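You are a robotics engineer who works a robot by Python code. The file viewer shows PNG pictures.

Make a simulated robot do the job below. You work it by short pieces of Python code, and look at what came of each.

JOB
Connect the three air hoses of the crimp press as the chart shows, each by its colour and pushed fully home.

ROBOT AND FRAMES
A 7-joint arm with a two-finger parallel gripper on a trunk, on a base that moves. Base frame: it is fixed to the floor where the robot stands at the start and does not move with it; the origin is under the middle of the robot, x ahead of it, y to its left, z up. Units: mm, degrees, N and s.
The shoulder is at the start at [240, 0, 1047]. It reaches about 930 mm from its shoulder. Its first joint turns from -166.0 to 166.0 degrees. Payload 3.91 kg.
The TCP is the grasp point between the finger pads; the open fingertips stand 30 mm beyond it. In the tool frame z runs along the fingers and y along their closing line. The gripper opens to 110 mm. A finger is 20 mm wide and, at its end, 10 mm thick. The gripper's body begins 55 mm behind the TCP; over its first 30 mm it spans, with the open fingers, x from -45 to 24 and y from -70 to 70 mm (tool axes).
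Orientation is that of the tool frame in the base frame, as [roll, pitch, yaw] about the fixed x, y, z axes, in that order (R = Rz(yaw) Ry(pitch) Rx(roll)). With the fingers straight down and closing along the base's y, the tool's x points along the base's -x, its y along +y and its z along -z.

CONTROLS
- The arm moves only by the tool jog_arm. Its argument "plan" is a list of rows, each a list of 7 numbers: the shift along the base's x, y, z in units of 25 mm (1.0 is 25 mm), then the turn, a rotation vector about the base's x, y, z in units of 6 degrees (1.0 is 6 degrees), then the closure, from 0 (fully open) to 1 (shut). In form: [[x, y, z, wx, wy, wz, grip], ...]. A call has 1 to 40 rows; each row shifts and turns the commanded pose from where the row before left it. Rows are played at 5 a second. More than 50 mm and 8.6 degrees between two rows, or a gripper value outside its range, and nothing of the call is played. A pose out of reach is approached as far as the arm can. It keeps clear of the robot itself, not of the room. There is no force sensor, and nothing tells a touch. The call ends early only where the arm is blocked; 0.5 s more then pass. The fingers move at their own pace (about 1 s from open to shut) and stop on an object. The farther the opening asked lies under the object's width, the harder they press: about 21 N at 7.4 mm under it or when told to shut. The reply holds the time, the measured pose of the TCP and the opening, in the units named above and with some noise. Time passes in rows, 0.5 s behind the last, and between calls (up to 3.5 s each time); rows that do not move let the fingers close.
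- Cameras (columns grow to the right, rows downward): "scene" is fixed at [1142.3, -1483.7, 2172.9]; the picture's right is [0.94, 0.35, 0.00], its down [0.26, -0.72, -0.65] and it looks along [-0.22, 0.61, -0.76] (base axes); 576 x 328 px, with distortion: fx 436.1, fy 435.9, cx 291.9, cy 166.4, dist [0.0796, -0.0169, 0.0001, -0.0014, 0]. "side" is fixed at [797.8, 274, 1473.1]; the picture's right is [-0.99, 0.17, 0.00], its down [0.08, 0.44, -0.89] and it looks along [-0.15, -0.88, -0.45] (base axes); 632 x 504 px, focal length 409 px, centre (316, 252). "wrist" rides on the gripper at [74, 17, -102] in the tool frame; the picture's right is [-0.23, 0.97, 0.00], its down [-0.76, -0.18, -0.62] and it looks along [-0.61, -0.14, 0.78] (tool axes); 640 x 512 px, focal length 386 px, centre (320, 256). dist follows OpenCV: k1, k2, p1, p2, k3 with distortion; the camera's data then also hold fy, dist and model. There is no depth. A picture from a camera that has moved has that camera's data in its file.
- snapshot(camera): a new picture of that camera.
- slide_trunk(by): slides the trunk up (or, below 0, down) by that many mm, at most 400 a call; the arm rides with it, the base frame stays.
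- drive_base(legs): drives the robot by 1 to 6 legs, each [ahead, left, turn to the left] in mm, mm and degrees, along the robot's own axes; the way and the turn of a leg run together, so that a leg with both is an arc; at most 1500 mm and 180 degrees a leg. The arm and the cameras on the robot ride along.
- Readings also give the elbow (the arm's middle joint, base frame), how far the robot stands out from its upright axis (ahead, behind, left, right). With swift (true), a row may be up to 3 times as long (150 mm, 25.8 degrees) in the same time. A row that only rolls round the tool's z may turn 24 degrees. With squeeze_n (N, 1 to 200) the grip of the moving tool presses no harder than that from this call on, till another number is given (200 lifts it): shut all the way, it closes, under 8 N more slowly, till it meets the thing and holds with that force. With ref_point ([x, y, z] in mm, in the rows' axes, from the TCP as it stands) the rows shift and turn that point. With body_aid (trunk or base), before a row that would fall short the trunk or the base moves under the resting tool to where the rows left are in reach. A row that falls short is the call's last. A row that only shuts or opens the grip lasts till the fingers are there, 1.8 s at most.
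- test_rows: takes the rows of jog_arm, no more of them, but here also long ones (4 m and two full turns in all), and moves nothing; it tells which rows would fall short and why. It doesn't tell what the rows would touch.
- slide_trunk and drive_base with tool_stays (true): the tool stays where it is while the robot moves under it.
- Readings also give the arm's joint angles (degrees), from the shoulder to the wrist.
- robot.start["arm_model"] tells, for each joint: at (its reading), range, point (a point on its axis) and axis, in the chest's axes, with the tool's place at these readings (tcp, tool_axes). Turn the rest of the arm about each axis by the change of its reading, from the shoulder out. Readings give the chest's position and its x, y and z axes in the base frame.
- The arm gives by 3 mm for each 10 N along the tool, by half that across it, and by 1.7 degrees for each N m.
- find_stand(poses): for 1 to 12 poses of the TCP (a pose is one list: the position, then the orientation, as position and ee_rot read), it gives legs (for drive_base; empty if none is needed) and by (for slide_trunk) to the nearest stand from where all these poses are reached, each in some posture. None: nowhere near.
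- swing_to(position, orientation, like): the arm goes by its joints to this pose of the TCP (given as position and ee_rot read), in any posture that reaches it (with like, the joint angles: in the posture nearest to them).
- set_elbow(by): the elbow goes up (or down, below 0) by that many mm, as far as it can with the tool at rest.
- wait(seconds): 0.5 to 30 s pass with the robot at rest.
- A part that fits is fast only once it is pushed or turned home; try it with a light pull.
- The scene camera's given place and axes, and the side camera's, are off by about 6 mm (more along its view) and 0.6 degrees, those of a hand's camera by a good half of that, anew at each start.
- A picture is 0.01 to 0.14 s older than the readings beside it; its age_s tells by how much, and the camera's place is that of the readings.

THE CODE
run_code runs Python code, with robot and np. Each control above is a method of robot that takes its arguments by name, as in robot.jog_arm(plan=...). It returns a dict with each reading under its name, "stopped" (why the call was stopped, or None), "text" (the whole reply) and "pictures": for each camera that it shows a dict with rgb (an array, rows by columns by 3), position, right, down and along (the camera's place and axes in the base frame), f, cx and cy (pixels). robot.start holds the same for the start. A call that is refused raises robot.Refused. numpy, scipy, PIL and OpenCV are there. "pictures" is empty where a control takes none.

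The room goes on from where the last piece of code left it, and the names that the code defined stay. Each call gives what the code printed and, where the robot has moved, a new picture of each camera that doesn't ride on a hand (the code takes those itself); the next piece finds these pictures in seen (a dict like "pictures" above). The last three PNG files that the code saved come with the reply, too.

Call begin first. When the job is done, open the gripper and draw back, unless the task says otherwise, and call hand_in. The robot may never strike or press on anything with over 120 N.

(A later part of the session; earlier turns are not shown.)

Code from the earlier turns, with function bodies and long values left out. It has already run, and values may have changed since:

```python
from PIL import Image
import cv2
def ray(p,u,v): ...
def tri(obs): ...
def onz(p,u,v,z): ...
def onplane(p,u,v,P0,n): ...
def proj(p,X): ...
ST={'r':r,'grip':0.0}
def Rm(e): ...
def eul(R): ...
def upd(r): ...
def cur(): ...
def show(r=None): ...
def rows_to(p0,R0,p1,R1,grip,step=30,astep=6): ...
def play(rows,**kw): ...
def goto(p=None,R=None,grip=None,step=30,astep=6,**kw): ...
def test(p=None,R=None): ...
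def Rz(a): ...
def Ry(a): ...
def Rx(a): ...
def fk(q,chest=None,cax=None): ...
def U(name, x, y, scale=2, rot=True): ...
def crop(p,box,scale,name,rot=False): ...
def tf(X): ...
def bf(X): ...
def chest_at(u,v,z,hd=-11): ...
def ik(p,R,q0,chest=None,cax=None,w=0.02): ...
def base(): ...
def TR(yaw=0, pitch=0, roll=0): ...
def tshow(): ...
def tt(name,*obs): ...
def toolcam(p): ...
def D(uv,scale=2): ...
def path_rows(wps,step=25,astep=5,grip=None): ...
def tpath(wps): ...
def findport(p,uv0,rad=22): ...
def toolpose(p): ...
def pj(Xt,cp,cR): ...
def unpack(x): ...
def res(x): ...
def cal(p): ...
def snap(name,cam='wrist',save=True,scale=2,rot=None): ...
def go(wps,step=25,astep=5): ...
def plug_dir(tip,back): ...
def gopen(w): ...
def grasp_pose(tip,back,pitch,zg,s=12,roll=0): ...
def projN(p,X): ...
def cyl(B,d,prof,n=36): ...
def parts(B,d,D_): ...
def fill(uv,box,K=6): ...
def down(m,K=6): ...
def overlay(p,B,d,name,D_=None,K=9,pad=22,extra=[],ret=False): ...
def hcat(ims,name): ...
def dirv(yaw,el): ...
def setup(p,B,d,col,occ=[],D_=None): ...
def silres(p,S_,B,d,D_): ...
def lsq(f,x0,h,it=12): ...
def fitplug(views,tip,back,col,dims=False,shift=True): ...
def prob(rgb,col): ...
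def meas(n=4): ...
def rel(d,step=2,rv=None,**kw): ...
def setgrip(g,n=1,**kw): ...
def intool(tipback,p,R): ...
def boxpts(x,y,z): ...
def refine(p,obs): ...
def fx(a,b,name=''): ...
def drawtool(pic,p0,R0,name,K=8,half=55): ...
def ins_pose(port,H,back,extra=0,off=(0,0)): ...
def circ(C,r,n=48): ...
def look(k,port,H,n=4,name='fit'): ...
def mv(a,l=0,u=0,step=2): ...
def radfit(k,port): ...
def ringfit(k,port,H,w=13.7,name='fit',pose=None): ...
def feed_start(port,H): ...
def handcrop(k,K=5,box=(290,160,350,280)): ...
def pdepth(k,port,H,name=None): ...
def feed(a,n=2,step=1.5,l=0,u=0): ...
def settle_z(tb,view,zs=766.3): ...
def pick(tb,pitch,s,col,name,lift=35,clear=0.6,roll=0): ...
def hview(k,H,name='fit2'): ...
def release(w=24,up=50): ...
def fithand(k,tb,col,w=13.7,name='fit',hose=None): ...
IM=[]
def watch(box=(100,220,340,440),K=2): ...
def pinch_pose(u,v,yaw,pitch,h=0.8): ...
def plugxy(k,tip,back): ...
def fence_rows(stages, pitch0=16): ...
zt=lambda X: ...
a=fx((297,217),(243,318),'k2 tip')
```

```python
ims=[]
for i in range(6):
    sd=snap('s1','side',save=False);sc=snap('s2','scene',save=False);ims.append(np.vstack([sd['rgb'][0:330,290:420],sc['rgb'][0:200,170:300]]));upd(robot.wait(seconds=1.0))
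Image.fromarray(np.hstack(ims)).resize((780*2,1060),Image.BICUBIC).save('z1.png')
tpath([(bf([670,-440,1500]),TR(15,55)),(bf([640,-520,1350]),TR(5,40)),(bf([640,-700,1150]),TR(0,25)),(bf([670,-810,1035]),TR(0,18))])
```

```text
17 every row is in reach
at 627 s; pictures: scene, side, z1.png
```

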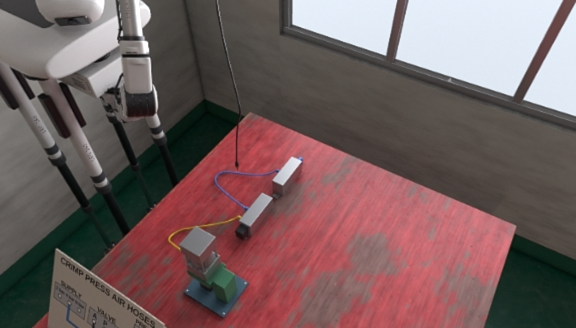

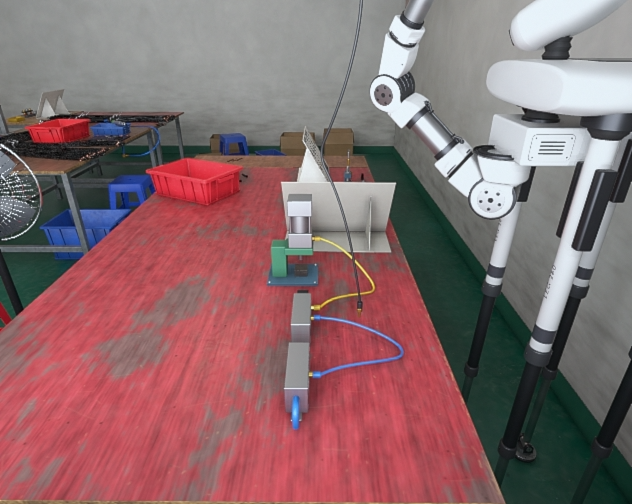

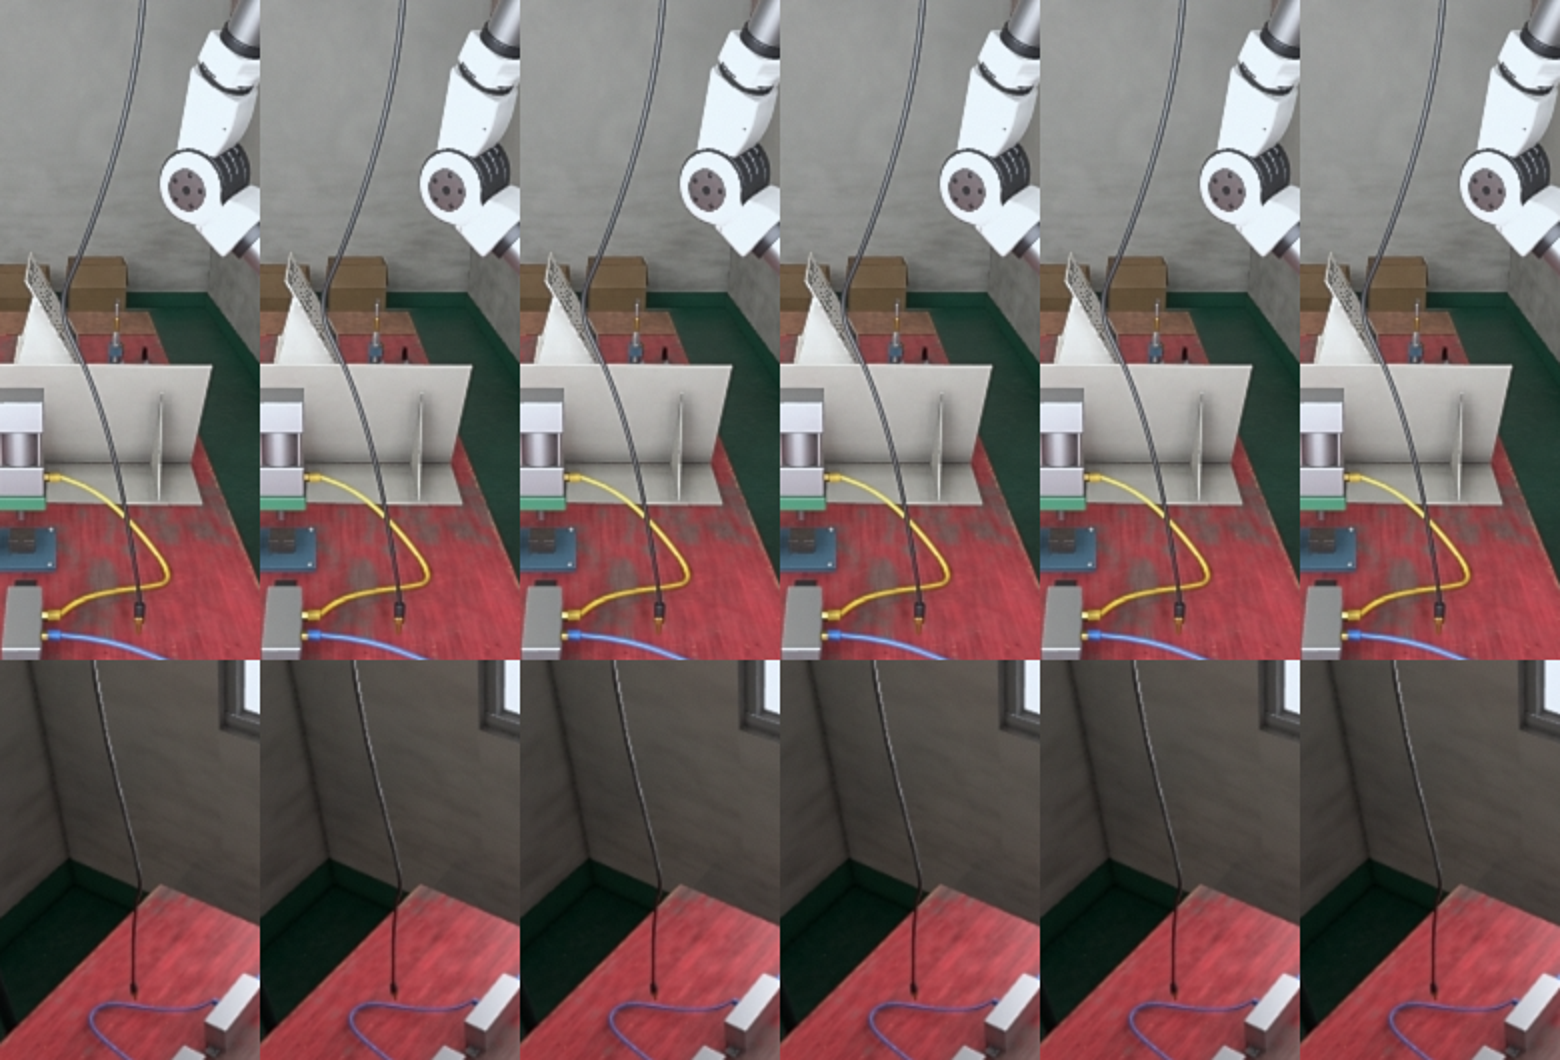

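```python
import inspect
tshow()
```

```text
t 626.9 uvz [ 649.2 -440.9 1628.6] toolz [0.864, 0.397, -0.311] w 14.0 q [28.2, 123.8, -15.7, 87.1, 70.1, -109.5, 36.2] elb [ 556.4 -677.7 1376.3] ch 1147.3 None
at 627 s; pictures: none, as the robot has not moved
```

```python
snap('sc','scene',scale=2.5);snap('sd','side',scale=2);snap('w0')
```

```text
at 627 s; pictures: sc.png, sd.png, w0.png
```

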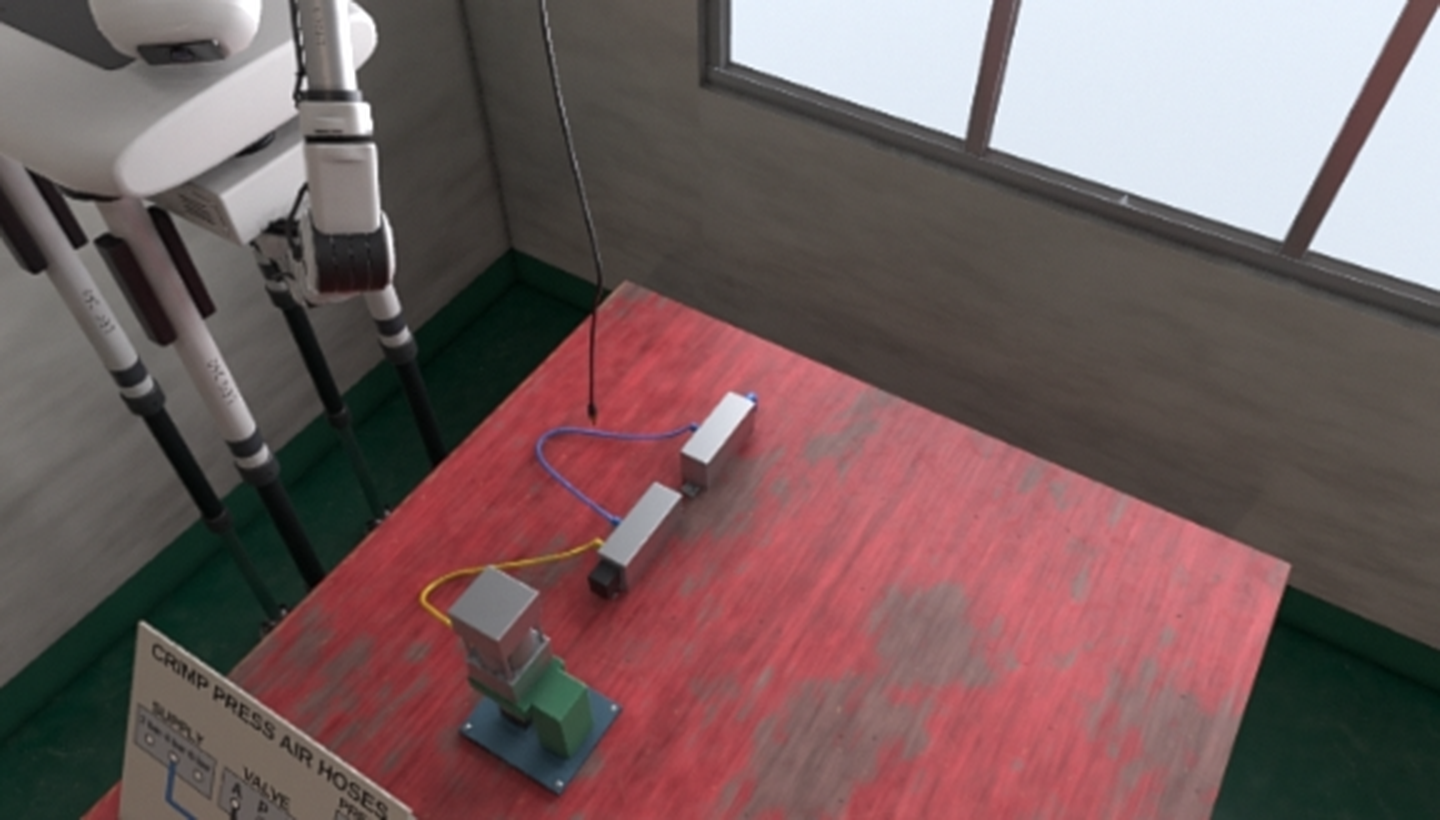

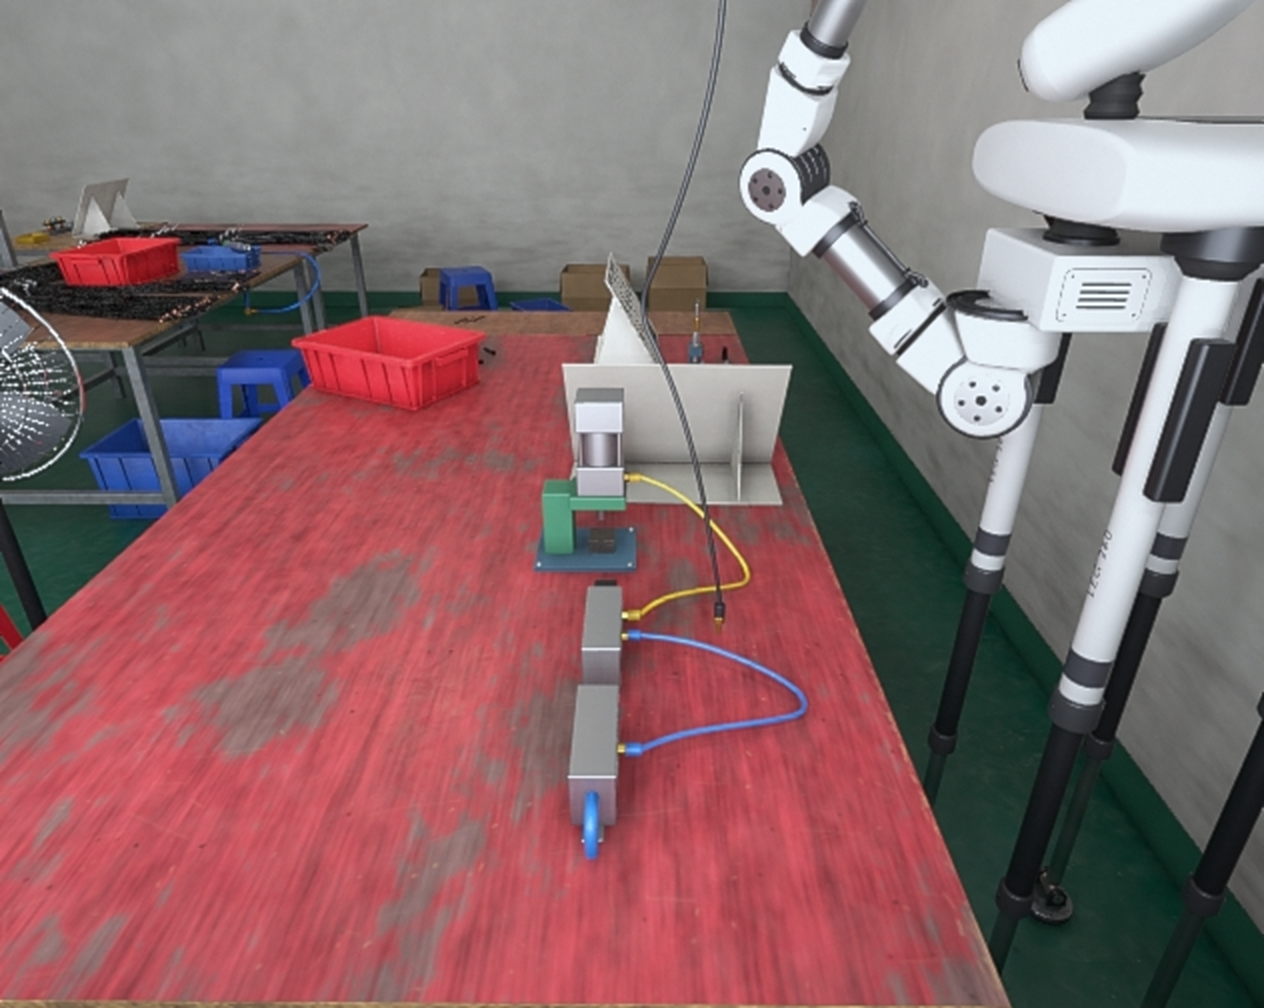

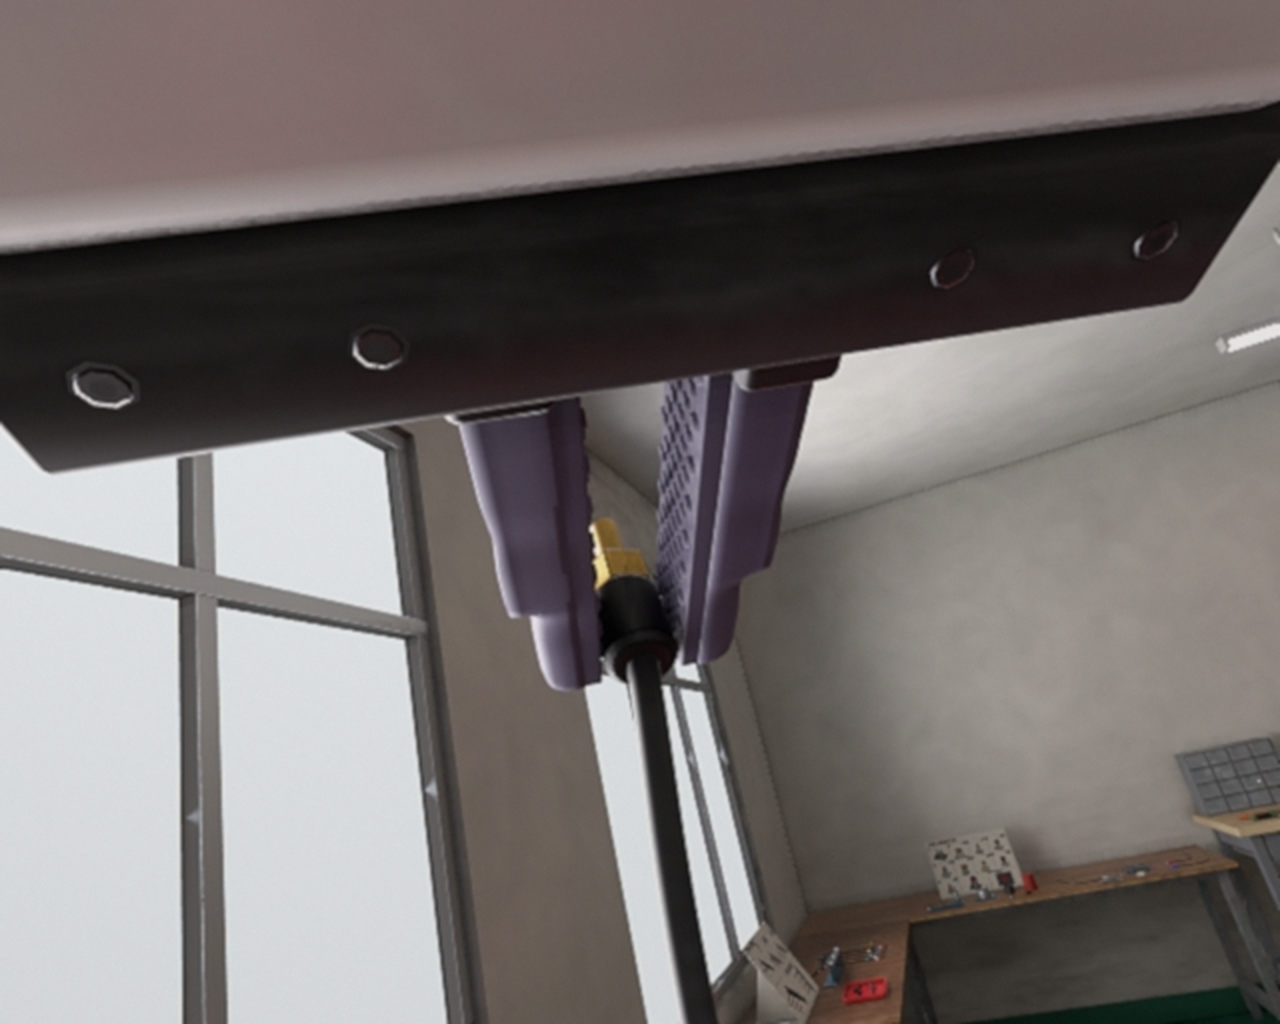

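```python
print(IM[-1].shape if IM else None)
go([(bf([670,-440,1570]),TR(18,60))],step=12,astep=2.5)
upd(robot.wait(seconds=1.5))
snap('sc','scene',scale=2);snap('sd','side',scale=2)
```

```text
(440, 480, 3)
2 every row is in reach
t 628.4 uvz [ 668.9 -439.2 1569. ] toolz [0.824, 0.267, -0.5] w 14.0 q [32.5, 123.5, -23.0, 89.5, 78.2, -113.7, 43.6] elb [ 552.3 -694.  1373.9] ch 1147.6 None
at 631 s; pictures: scene, side, sc.png, sd.png
```

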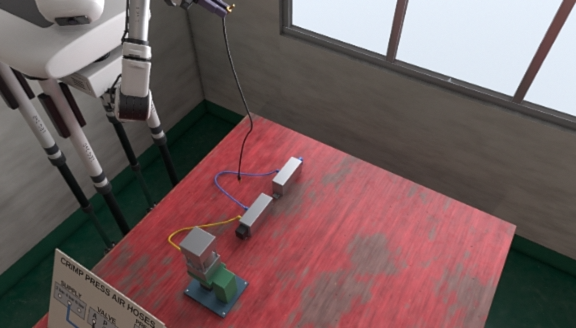

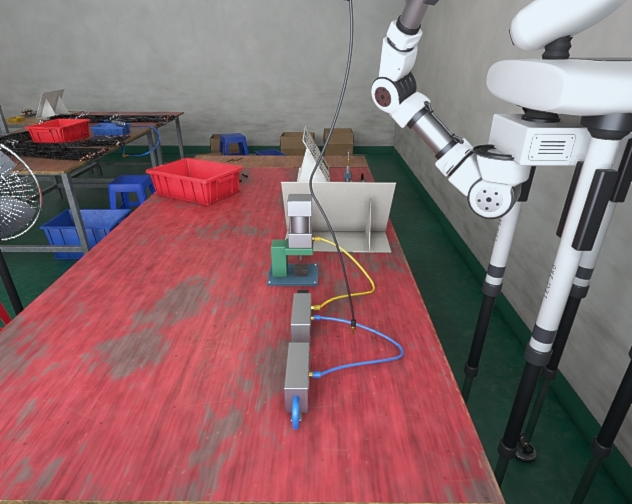

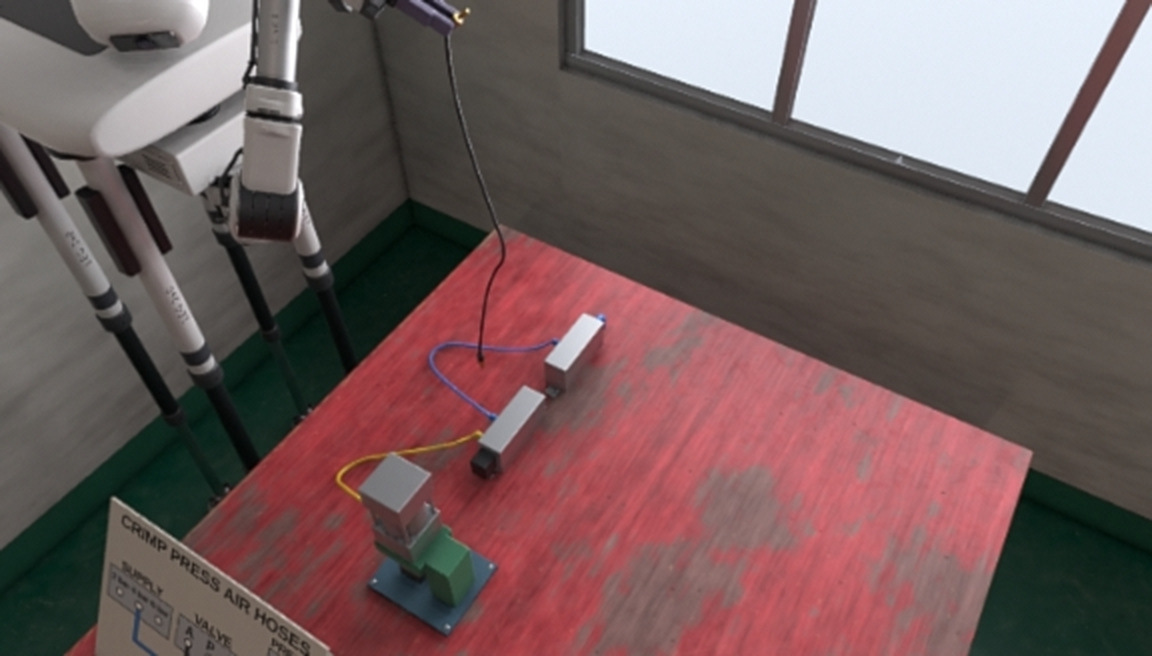

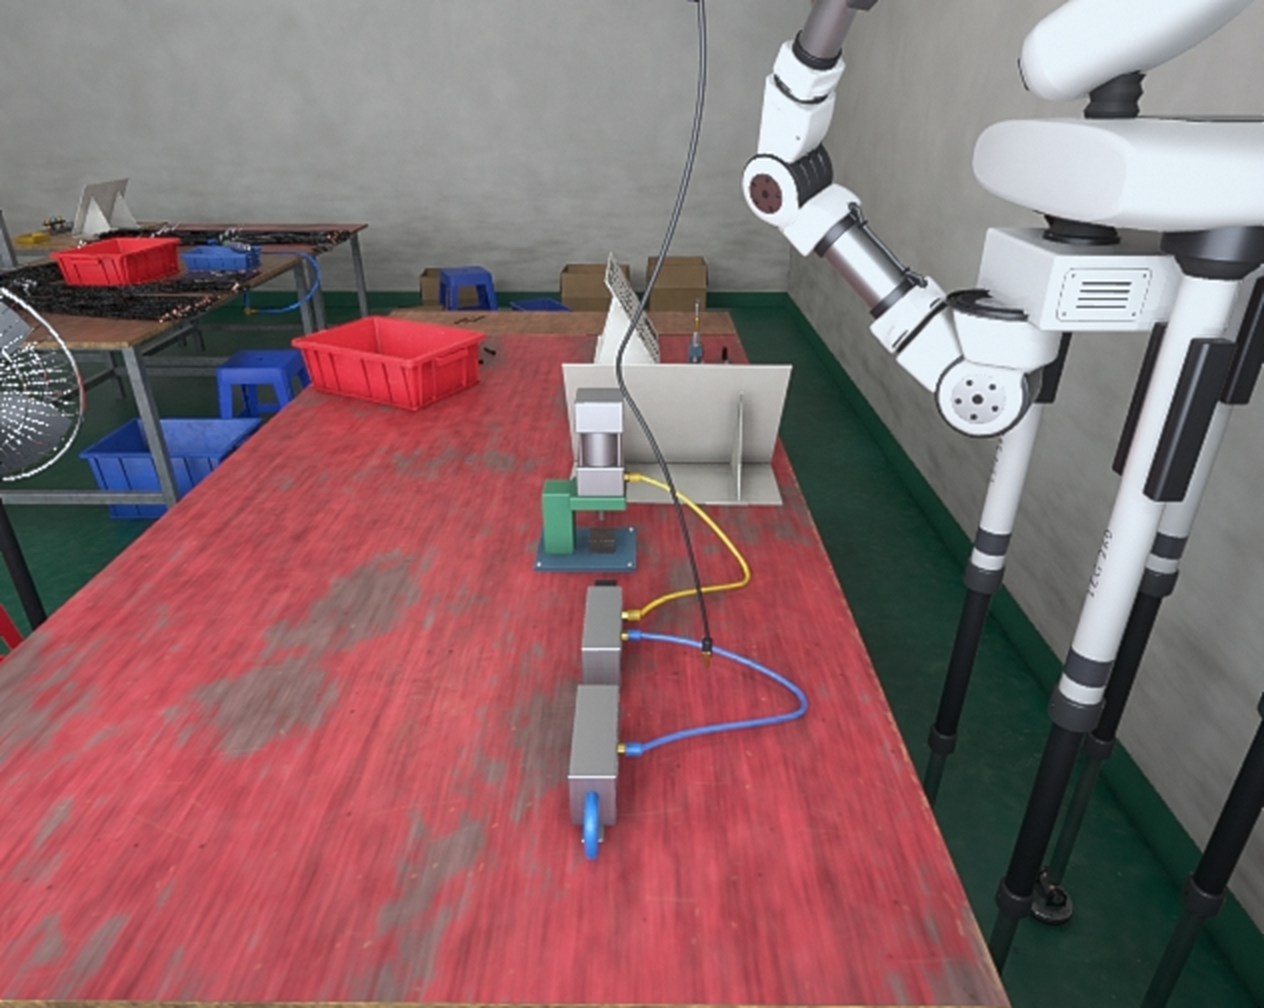

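```python
fx((481/2,363/2),(707/2,660/2),'k2tip');fx((503/2,256/2),(619/2,368/2),'apex')
W=[(bf([690,-440,1500]),TR(15,55)),(bf([620,-450,1440]),TR(12,50)),(bf([560,-480,1360]),TR(8,42)),(bf([540,-560,1250]),TR(4,32)),(bf([560,-680,1130]),TR(0,24)),(bf([670,-810,1035]),TR(0,18))]
tpath(W)
print(ST['r'].keys())
```

```text
k2tip [ 647.9 -429.3  818.8] [0.7 0.7]
apex [ 758.5 -462.1 1195.8] [0.3 0.3]
21 every row is in reach
dict_keys(['stopped', 'text', 'time', 'position', 'ee_rot', 'width', 'joint angles', 'elbow', 'trunk travel left (down, up)', 'robot x, y, heading', 'stands out', 'chest position', 'chest axes', 'pictures'])
at 631 s; pictures: scene, side
```

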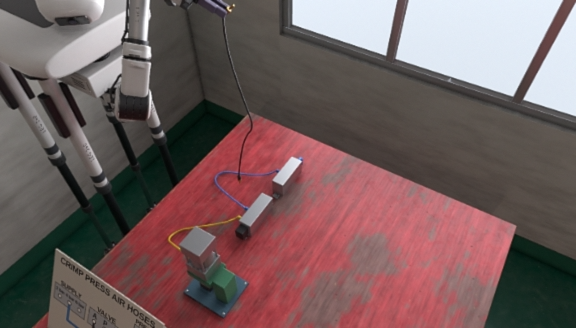

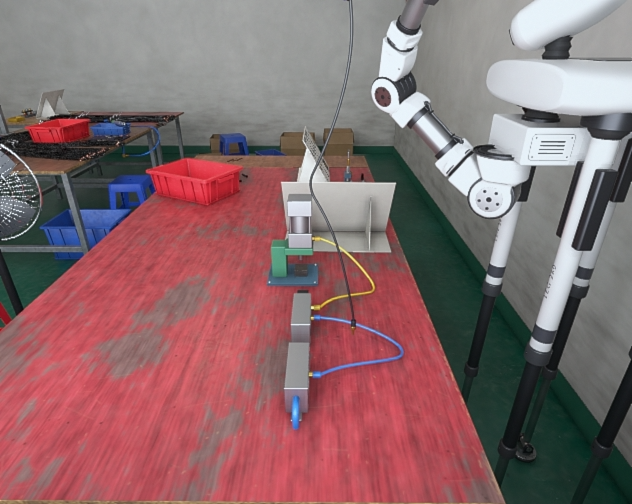

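```python
def both(name='both',sb=(150,60,340,290),db=(230,60,500,440),K=3):
    a=snap('sc','scene',save=False)['rgb'][sb[1]:sb[3],sb[0]:sb[2]];b=snap('sd','side',save=False)['rgb'][db[1]:db[3],db[0]:db[2]]
    a=cv2.resize(a,None,fx=4,fy=4,interpolation=cv2.INTER_CUBIC);b=cv2.resize(b,None,fx=2.5,fy=2.5,interpolation=cv2.INTER_CUBIC)
    Hh=max(a.shape[0],b.shape[0]);im=np.zeros((Hh,a.shape[1]+b.shape[1],3),np.uint8);im[:a.shape[0],:a.shape[1]]=a;im[:b.shape[0],a.shape[1]:]=b
    Image.fromarray(im).save(name+'.png');BO.update(sb=sb,db=db,w=a.shape[1])
BO={}
def fb(a,b,name=''):
    return fx((BO['sb'][0]+a[0]/4,BO['sb'][1]+a[1]/4),(BO['db'][0]+(b[0]-BO['w'])/2.5,BO['db'][1]+b[1]/2.5),name)
go([(bf([690,-415,1520]),TR(14,56))],step=10,astep=2.5);upd(robot.wait(seconds=1));both('b1')
go([(bf([670,-425,1485]),TR(12,54)),(bf([610,-480,1440]),TR(8,50))],step=10,astep=2.5);upd(robot.wait(seconds=1));both('b2')
```

```text
2 every row is in reach
t 633.1 uvz [ 692.  -415.5 1518.8] toolz [0.805, 0.204, -0.558] w 14.0 q [33.9, 122.3, -30.8, 94.1, 81.0, -110.7, 51.0] elb [ 555.3 -699.5 1363.2] ch 1147.2 None
4 every row is in reach
t 637.9 uvz [ 609.3 -479.6 1441.5] toolz [0.755, 0.107, -0.647] w 14.0 q [56.9, 120.5, -23.7, 113.3, 102.1, -109.3, 65.0] elb [ 476.2 -789.5 1358. ] ch 1147.5 None
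at 640 s; pictures: scene, side, b1.png, b2.png
```

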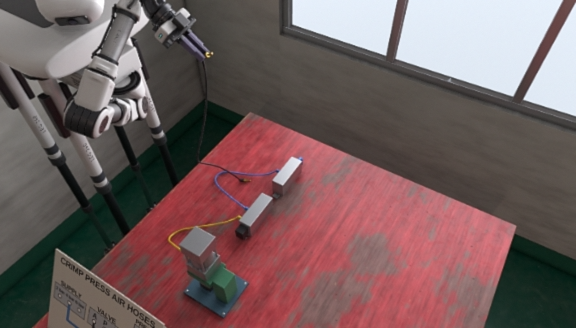

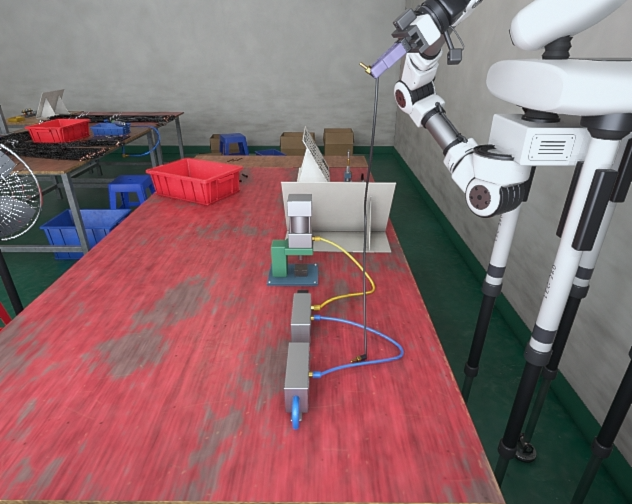

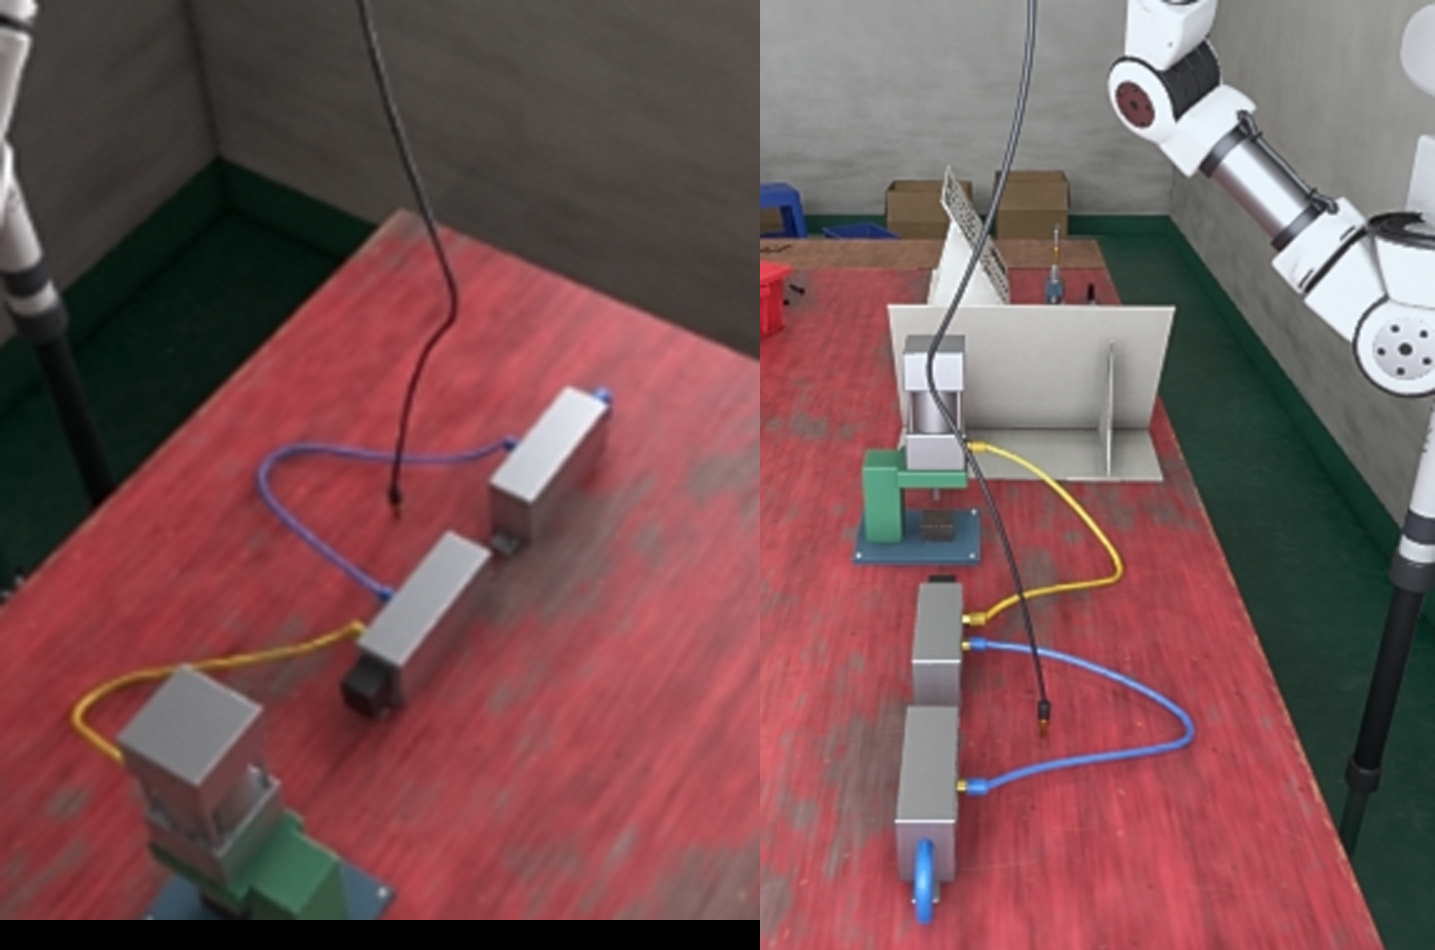

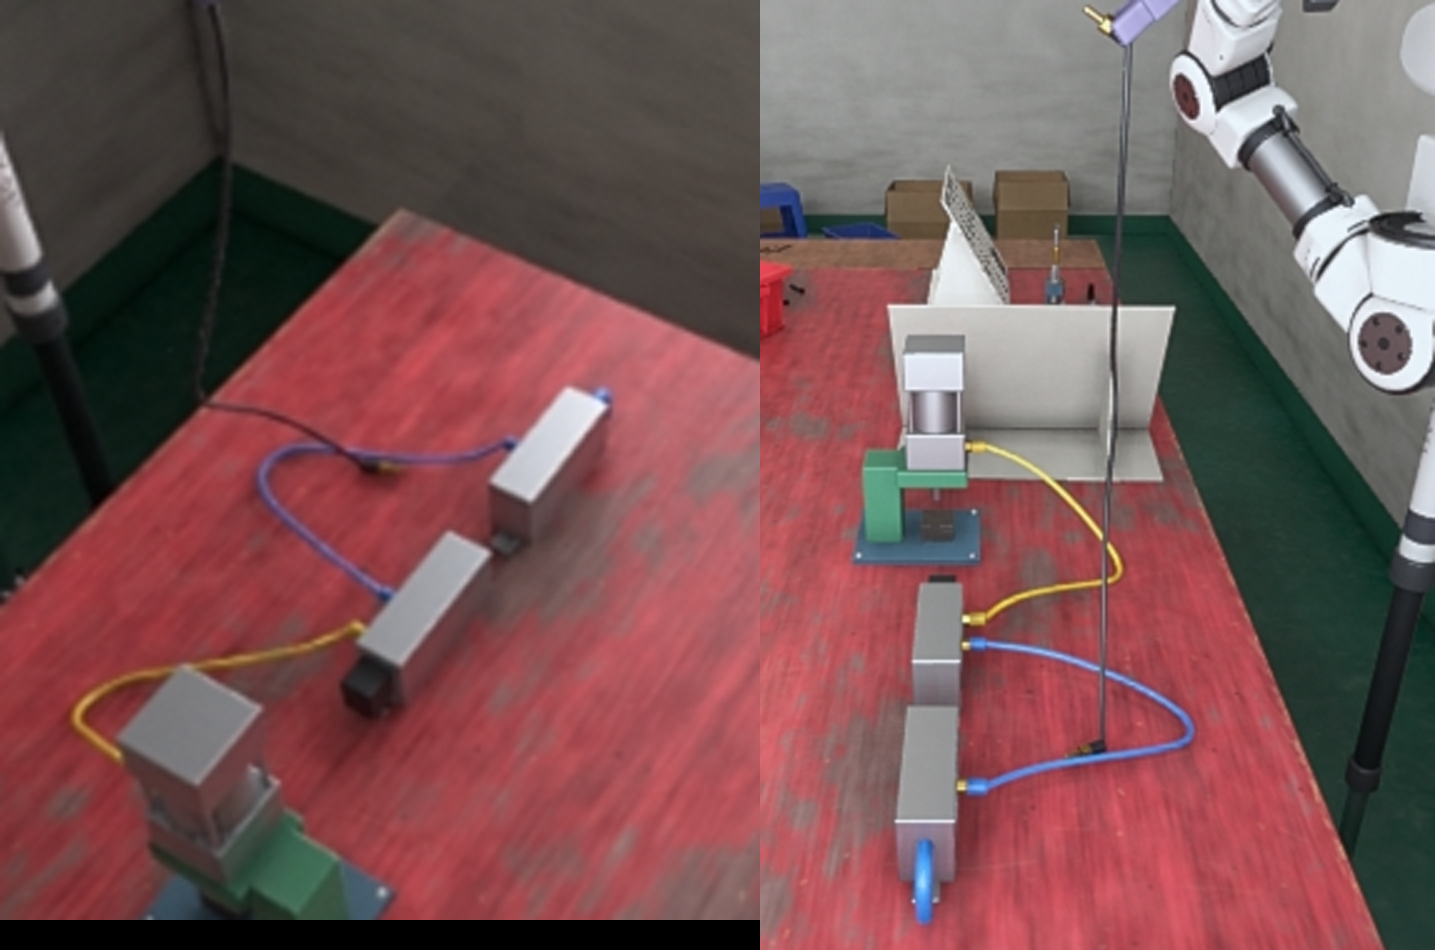

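```python
fb((395,468),(1068,755),'tip');fb((362,465),(1103,745),'back');fb((203,403),(1113,375),'apex')
go([(bf([560,-560,1370]),TR(5,42))],step=10,astep=2.5);upd(robot.wait(seconds=1));both('b1')
```

```text
tip [ 644.8 -365.1  773.5] [6.4 6.4]
back [ 610.9 -379.6  772.7] [4.1 4.1]
apex [ 613.8 -581.8 1081. ] [15. 15.]
3 every row is in reach
t 646.1 uvz [ 561.4 -559.5 1368.6] toolz [0.672, 0.055, -0.738] w 14.0 q [80.3, 112.8, -19.0, 125.6, 117.5, -103.2, 60.8] elb [ 371.2 -865.8 1316.4] ch 1147.1 None
at 647 s; pictures: scene, side, b1.png
```

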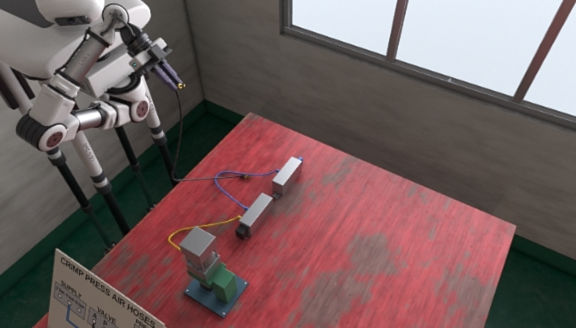

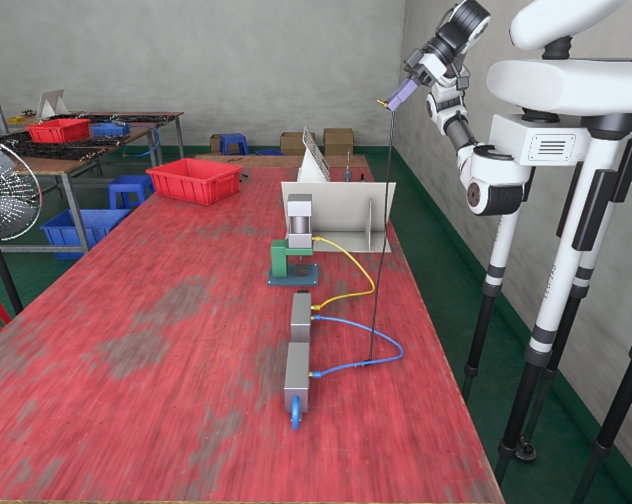

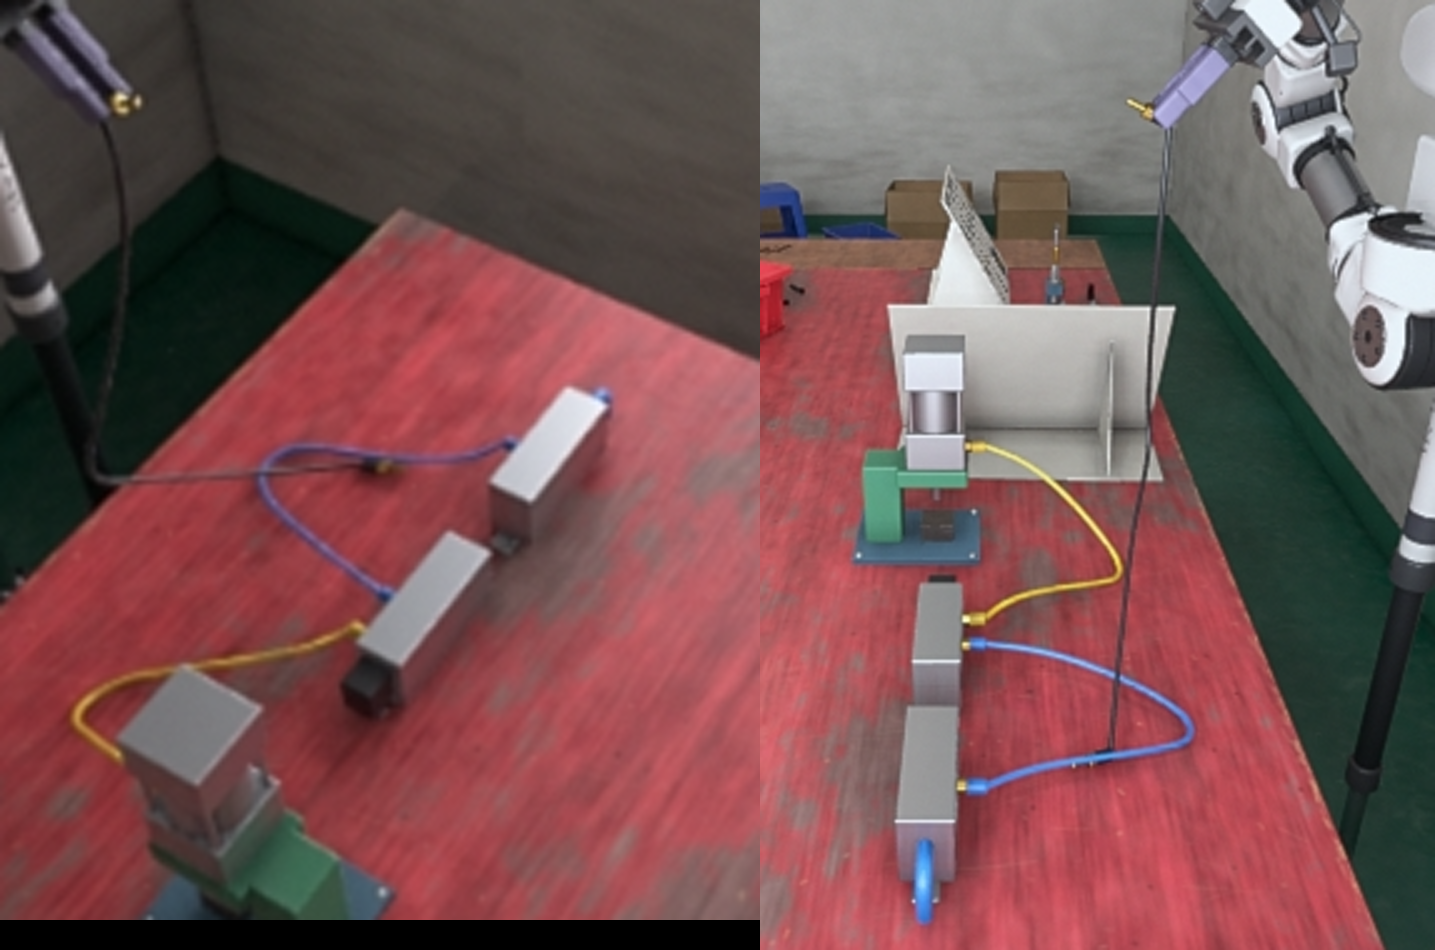

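```python
fb((95,470),(1147,470),'apex')
go([(bf([560,-700,1290]),TR(2,34))],step=10,astep=2.5);upd(robot.wait(seconds=1));both('b1',sb=(120,80,320,300))
```

```text
apex [ 538.5 -629.2  965.1] [14. 14.]
4 every row is in reach
t 650.9 uvz [ 557.9 -700.4 1290.7] toolz [0.553, 0.023, -0.833] w 14.0 q [103.0, 98.9, -29.9, 128.2, 119.1, -99.6, 36.9] elb [ 243.4 -900.1 1232. ] ch 1145.2 None
at 652 s; pictures: scene, side, b1.png
```

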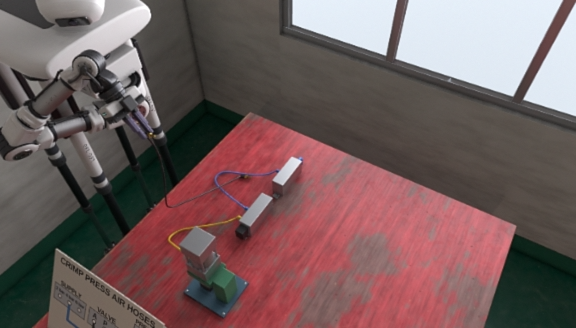

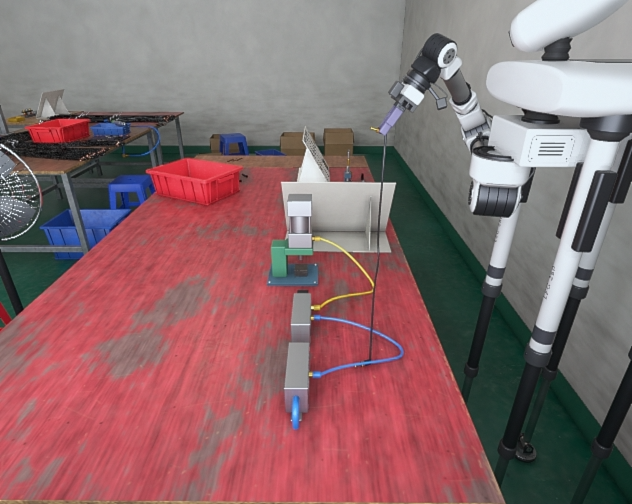

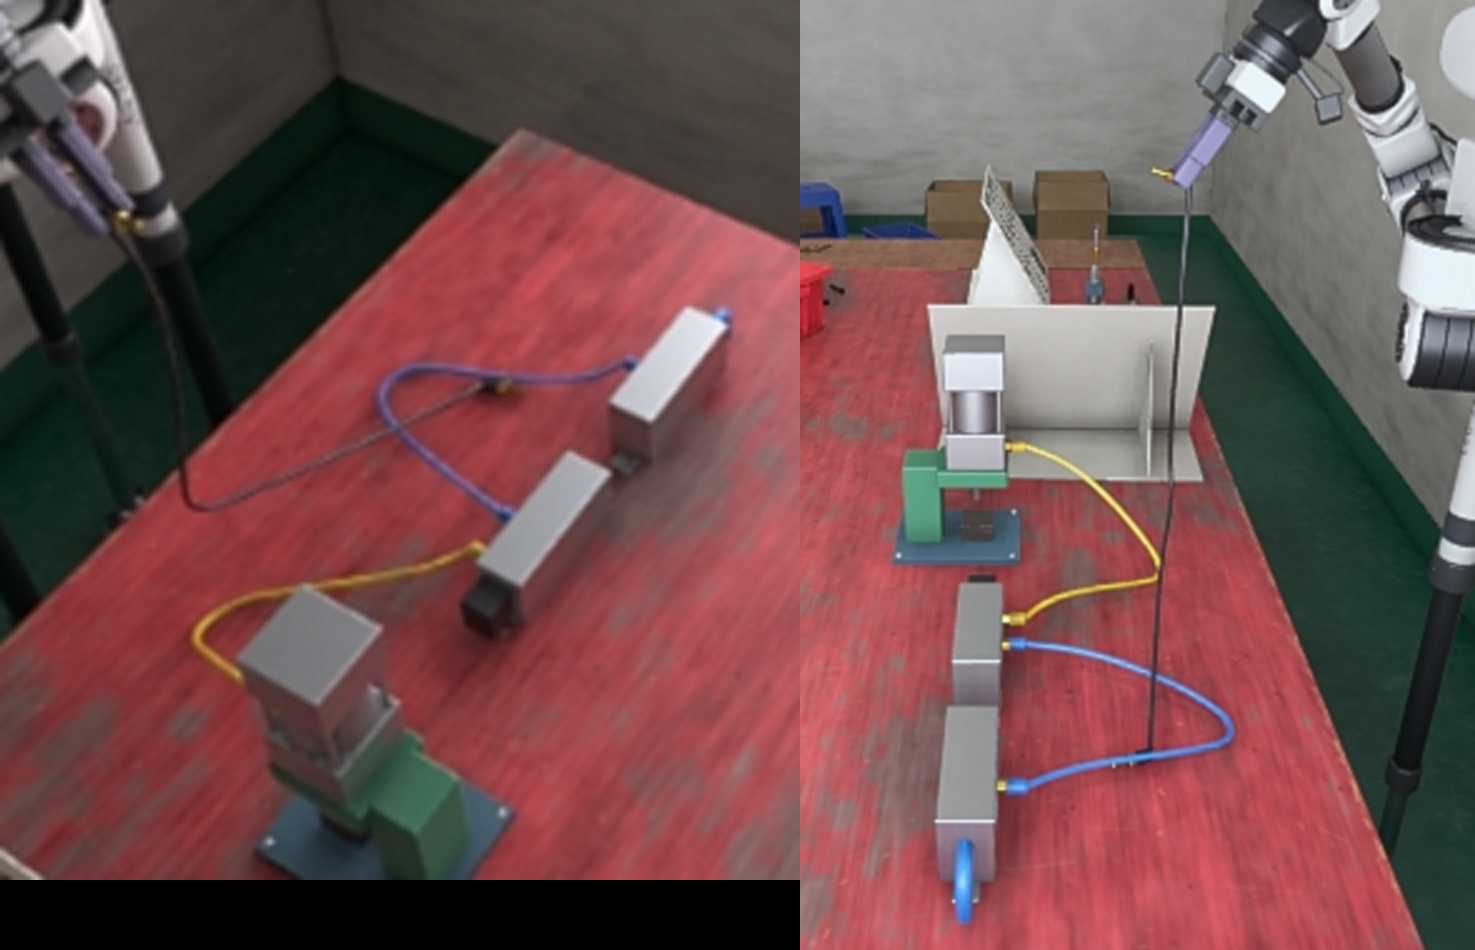

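```python
fb((500,377),(1125,759),'blue');fb((195,505),(1168,540),'apex')
SB=(120,80,320,300)
go([(bf([560,-830,1290]),TR(0,30))],step=10,astep=2.5);upd(robot.wait(seconds=0.5));both('b1',sb=SB)
go([(bf([560,-880,1290]),TR(0,30))],step=8,astep=2.5);upd(robot.wait(seconds=0.5));both('b2',sb=SB)
```

```text
blue [ 626.  -361.4  773.3] [9.1 9.1]
apex [ 539.2 -680.7  848. ] [21.9 21.9]
3 every row is in reach
t 655.2 uvz [ 562.6 -832.2 1289.6] toolz [0.498, -0.008, -0.867] w 14.0 q [113.8, 99.9, -42.0, 114.5, 116.0, -97.7, 13.5] elb [ 184.1 -880.6 1236.3] ch 1148.8 None
2 every row is in reach
t 657.9 uvz [ 559.5 -879.  1289.9] toolz [0.503, -0.0, -0.864] w 14.0 q [113.7, 98.5, -43.6, 108.0, 113.7, -99.5, 6.6] elb [ 189.  -886.3 1226.2] ch 1146.5 None
at 658 s; pictures: scene, side, b1.png, b2.png
```

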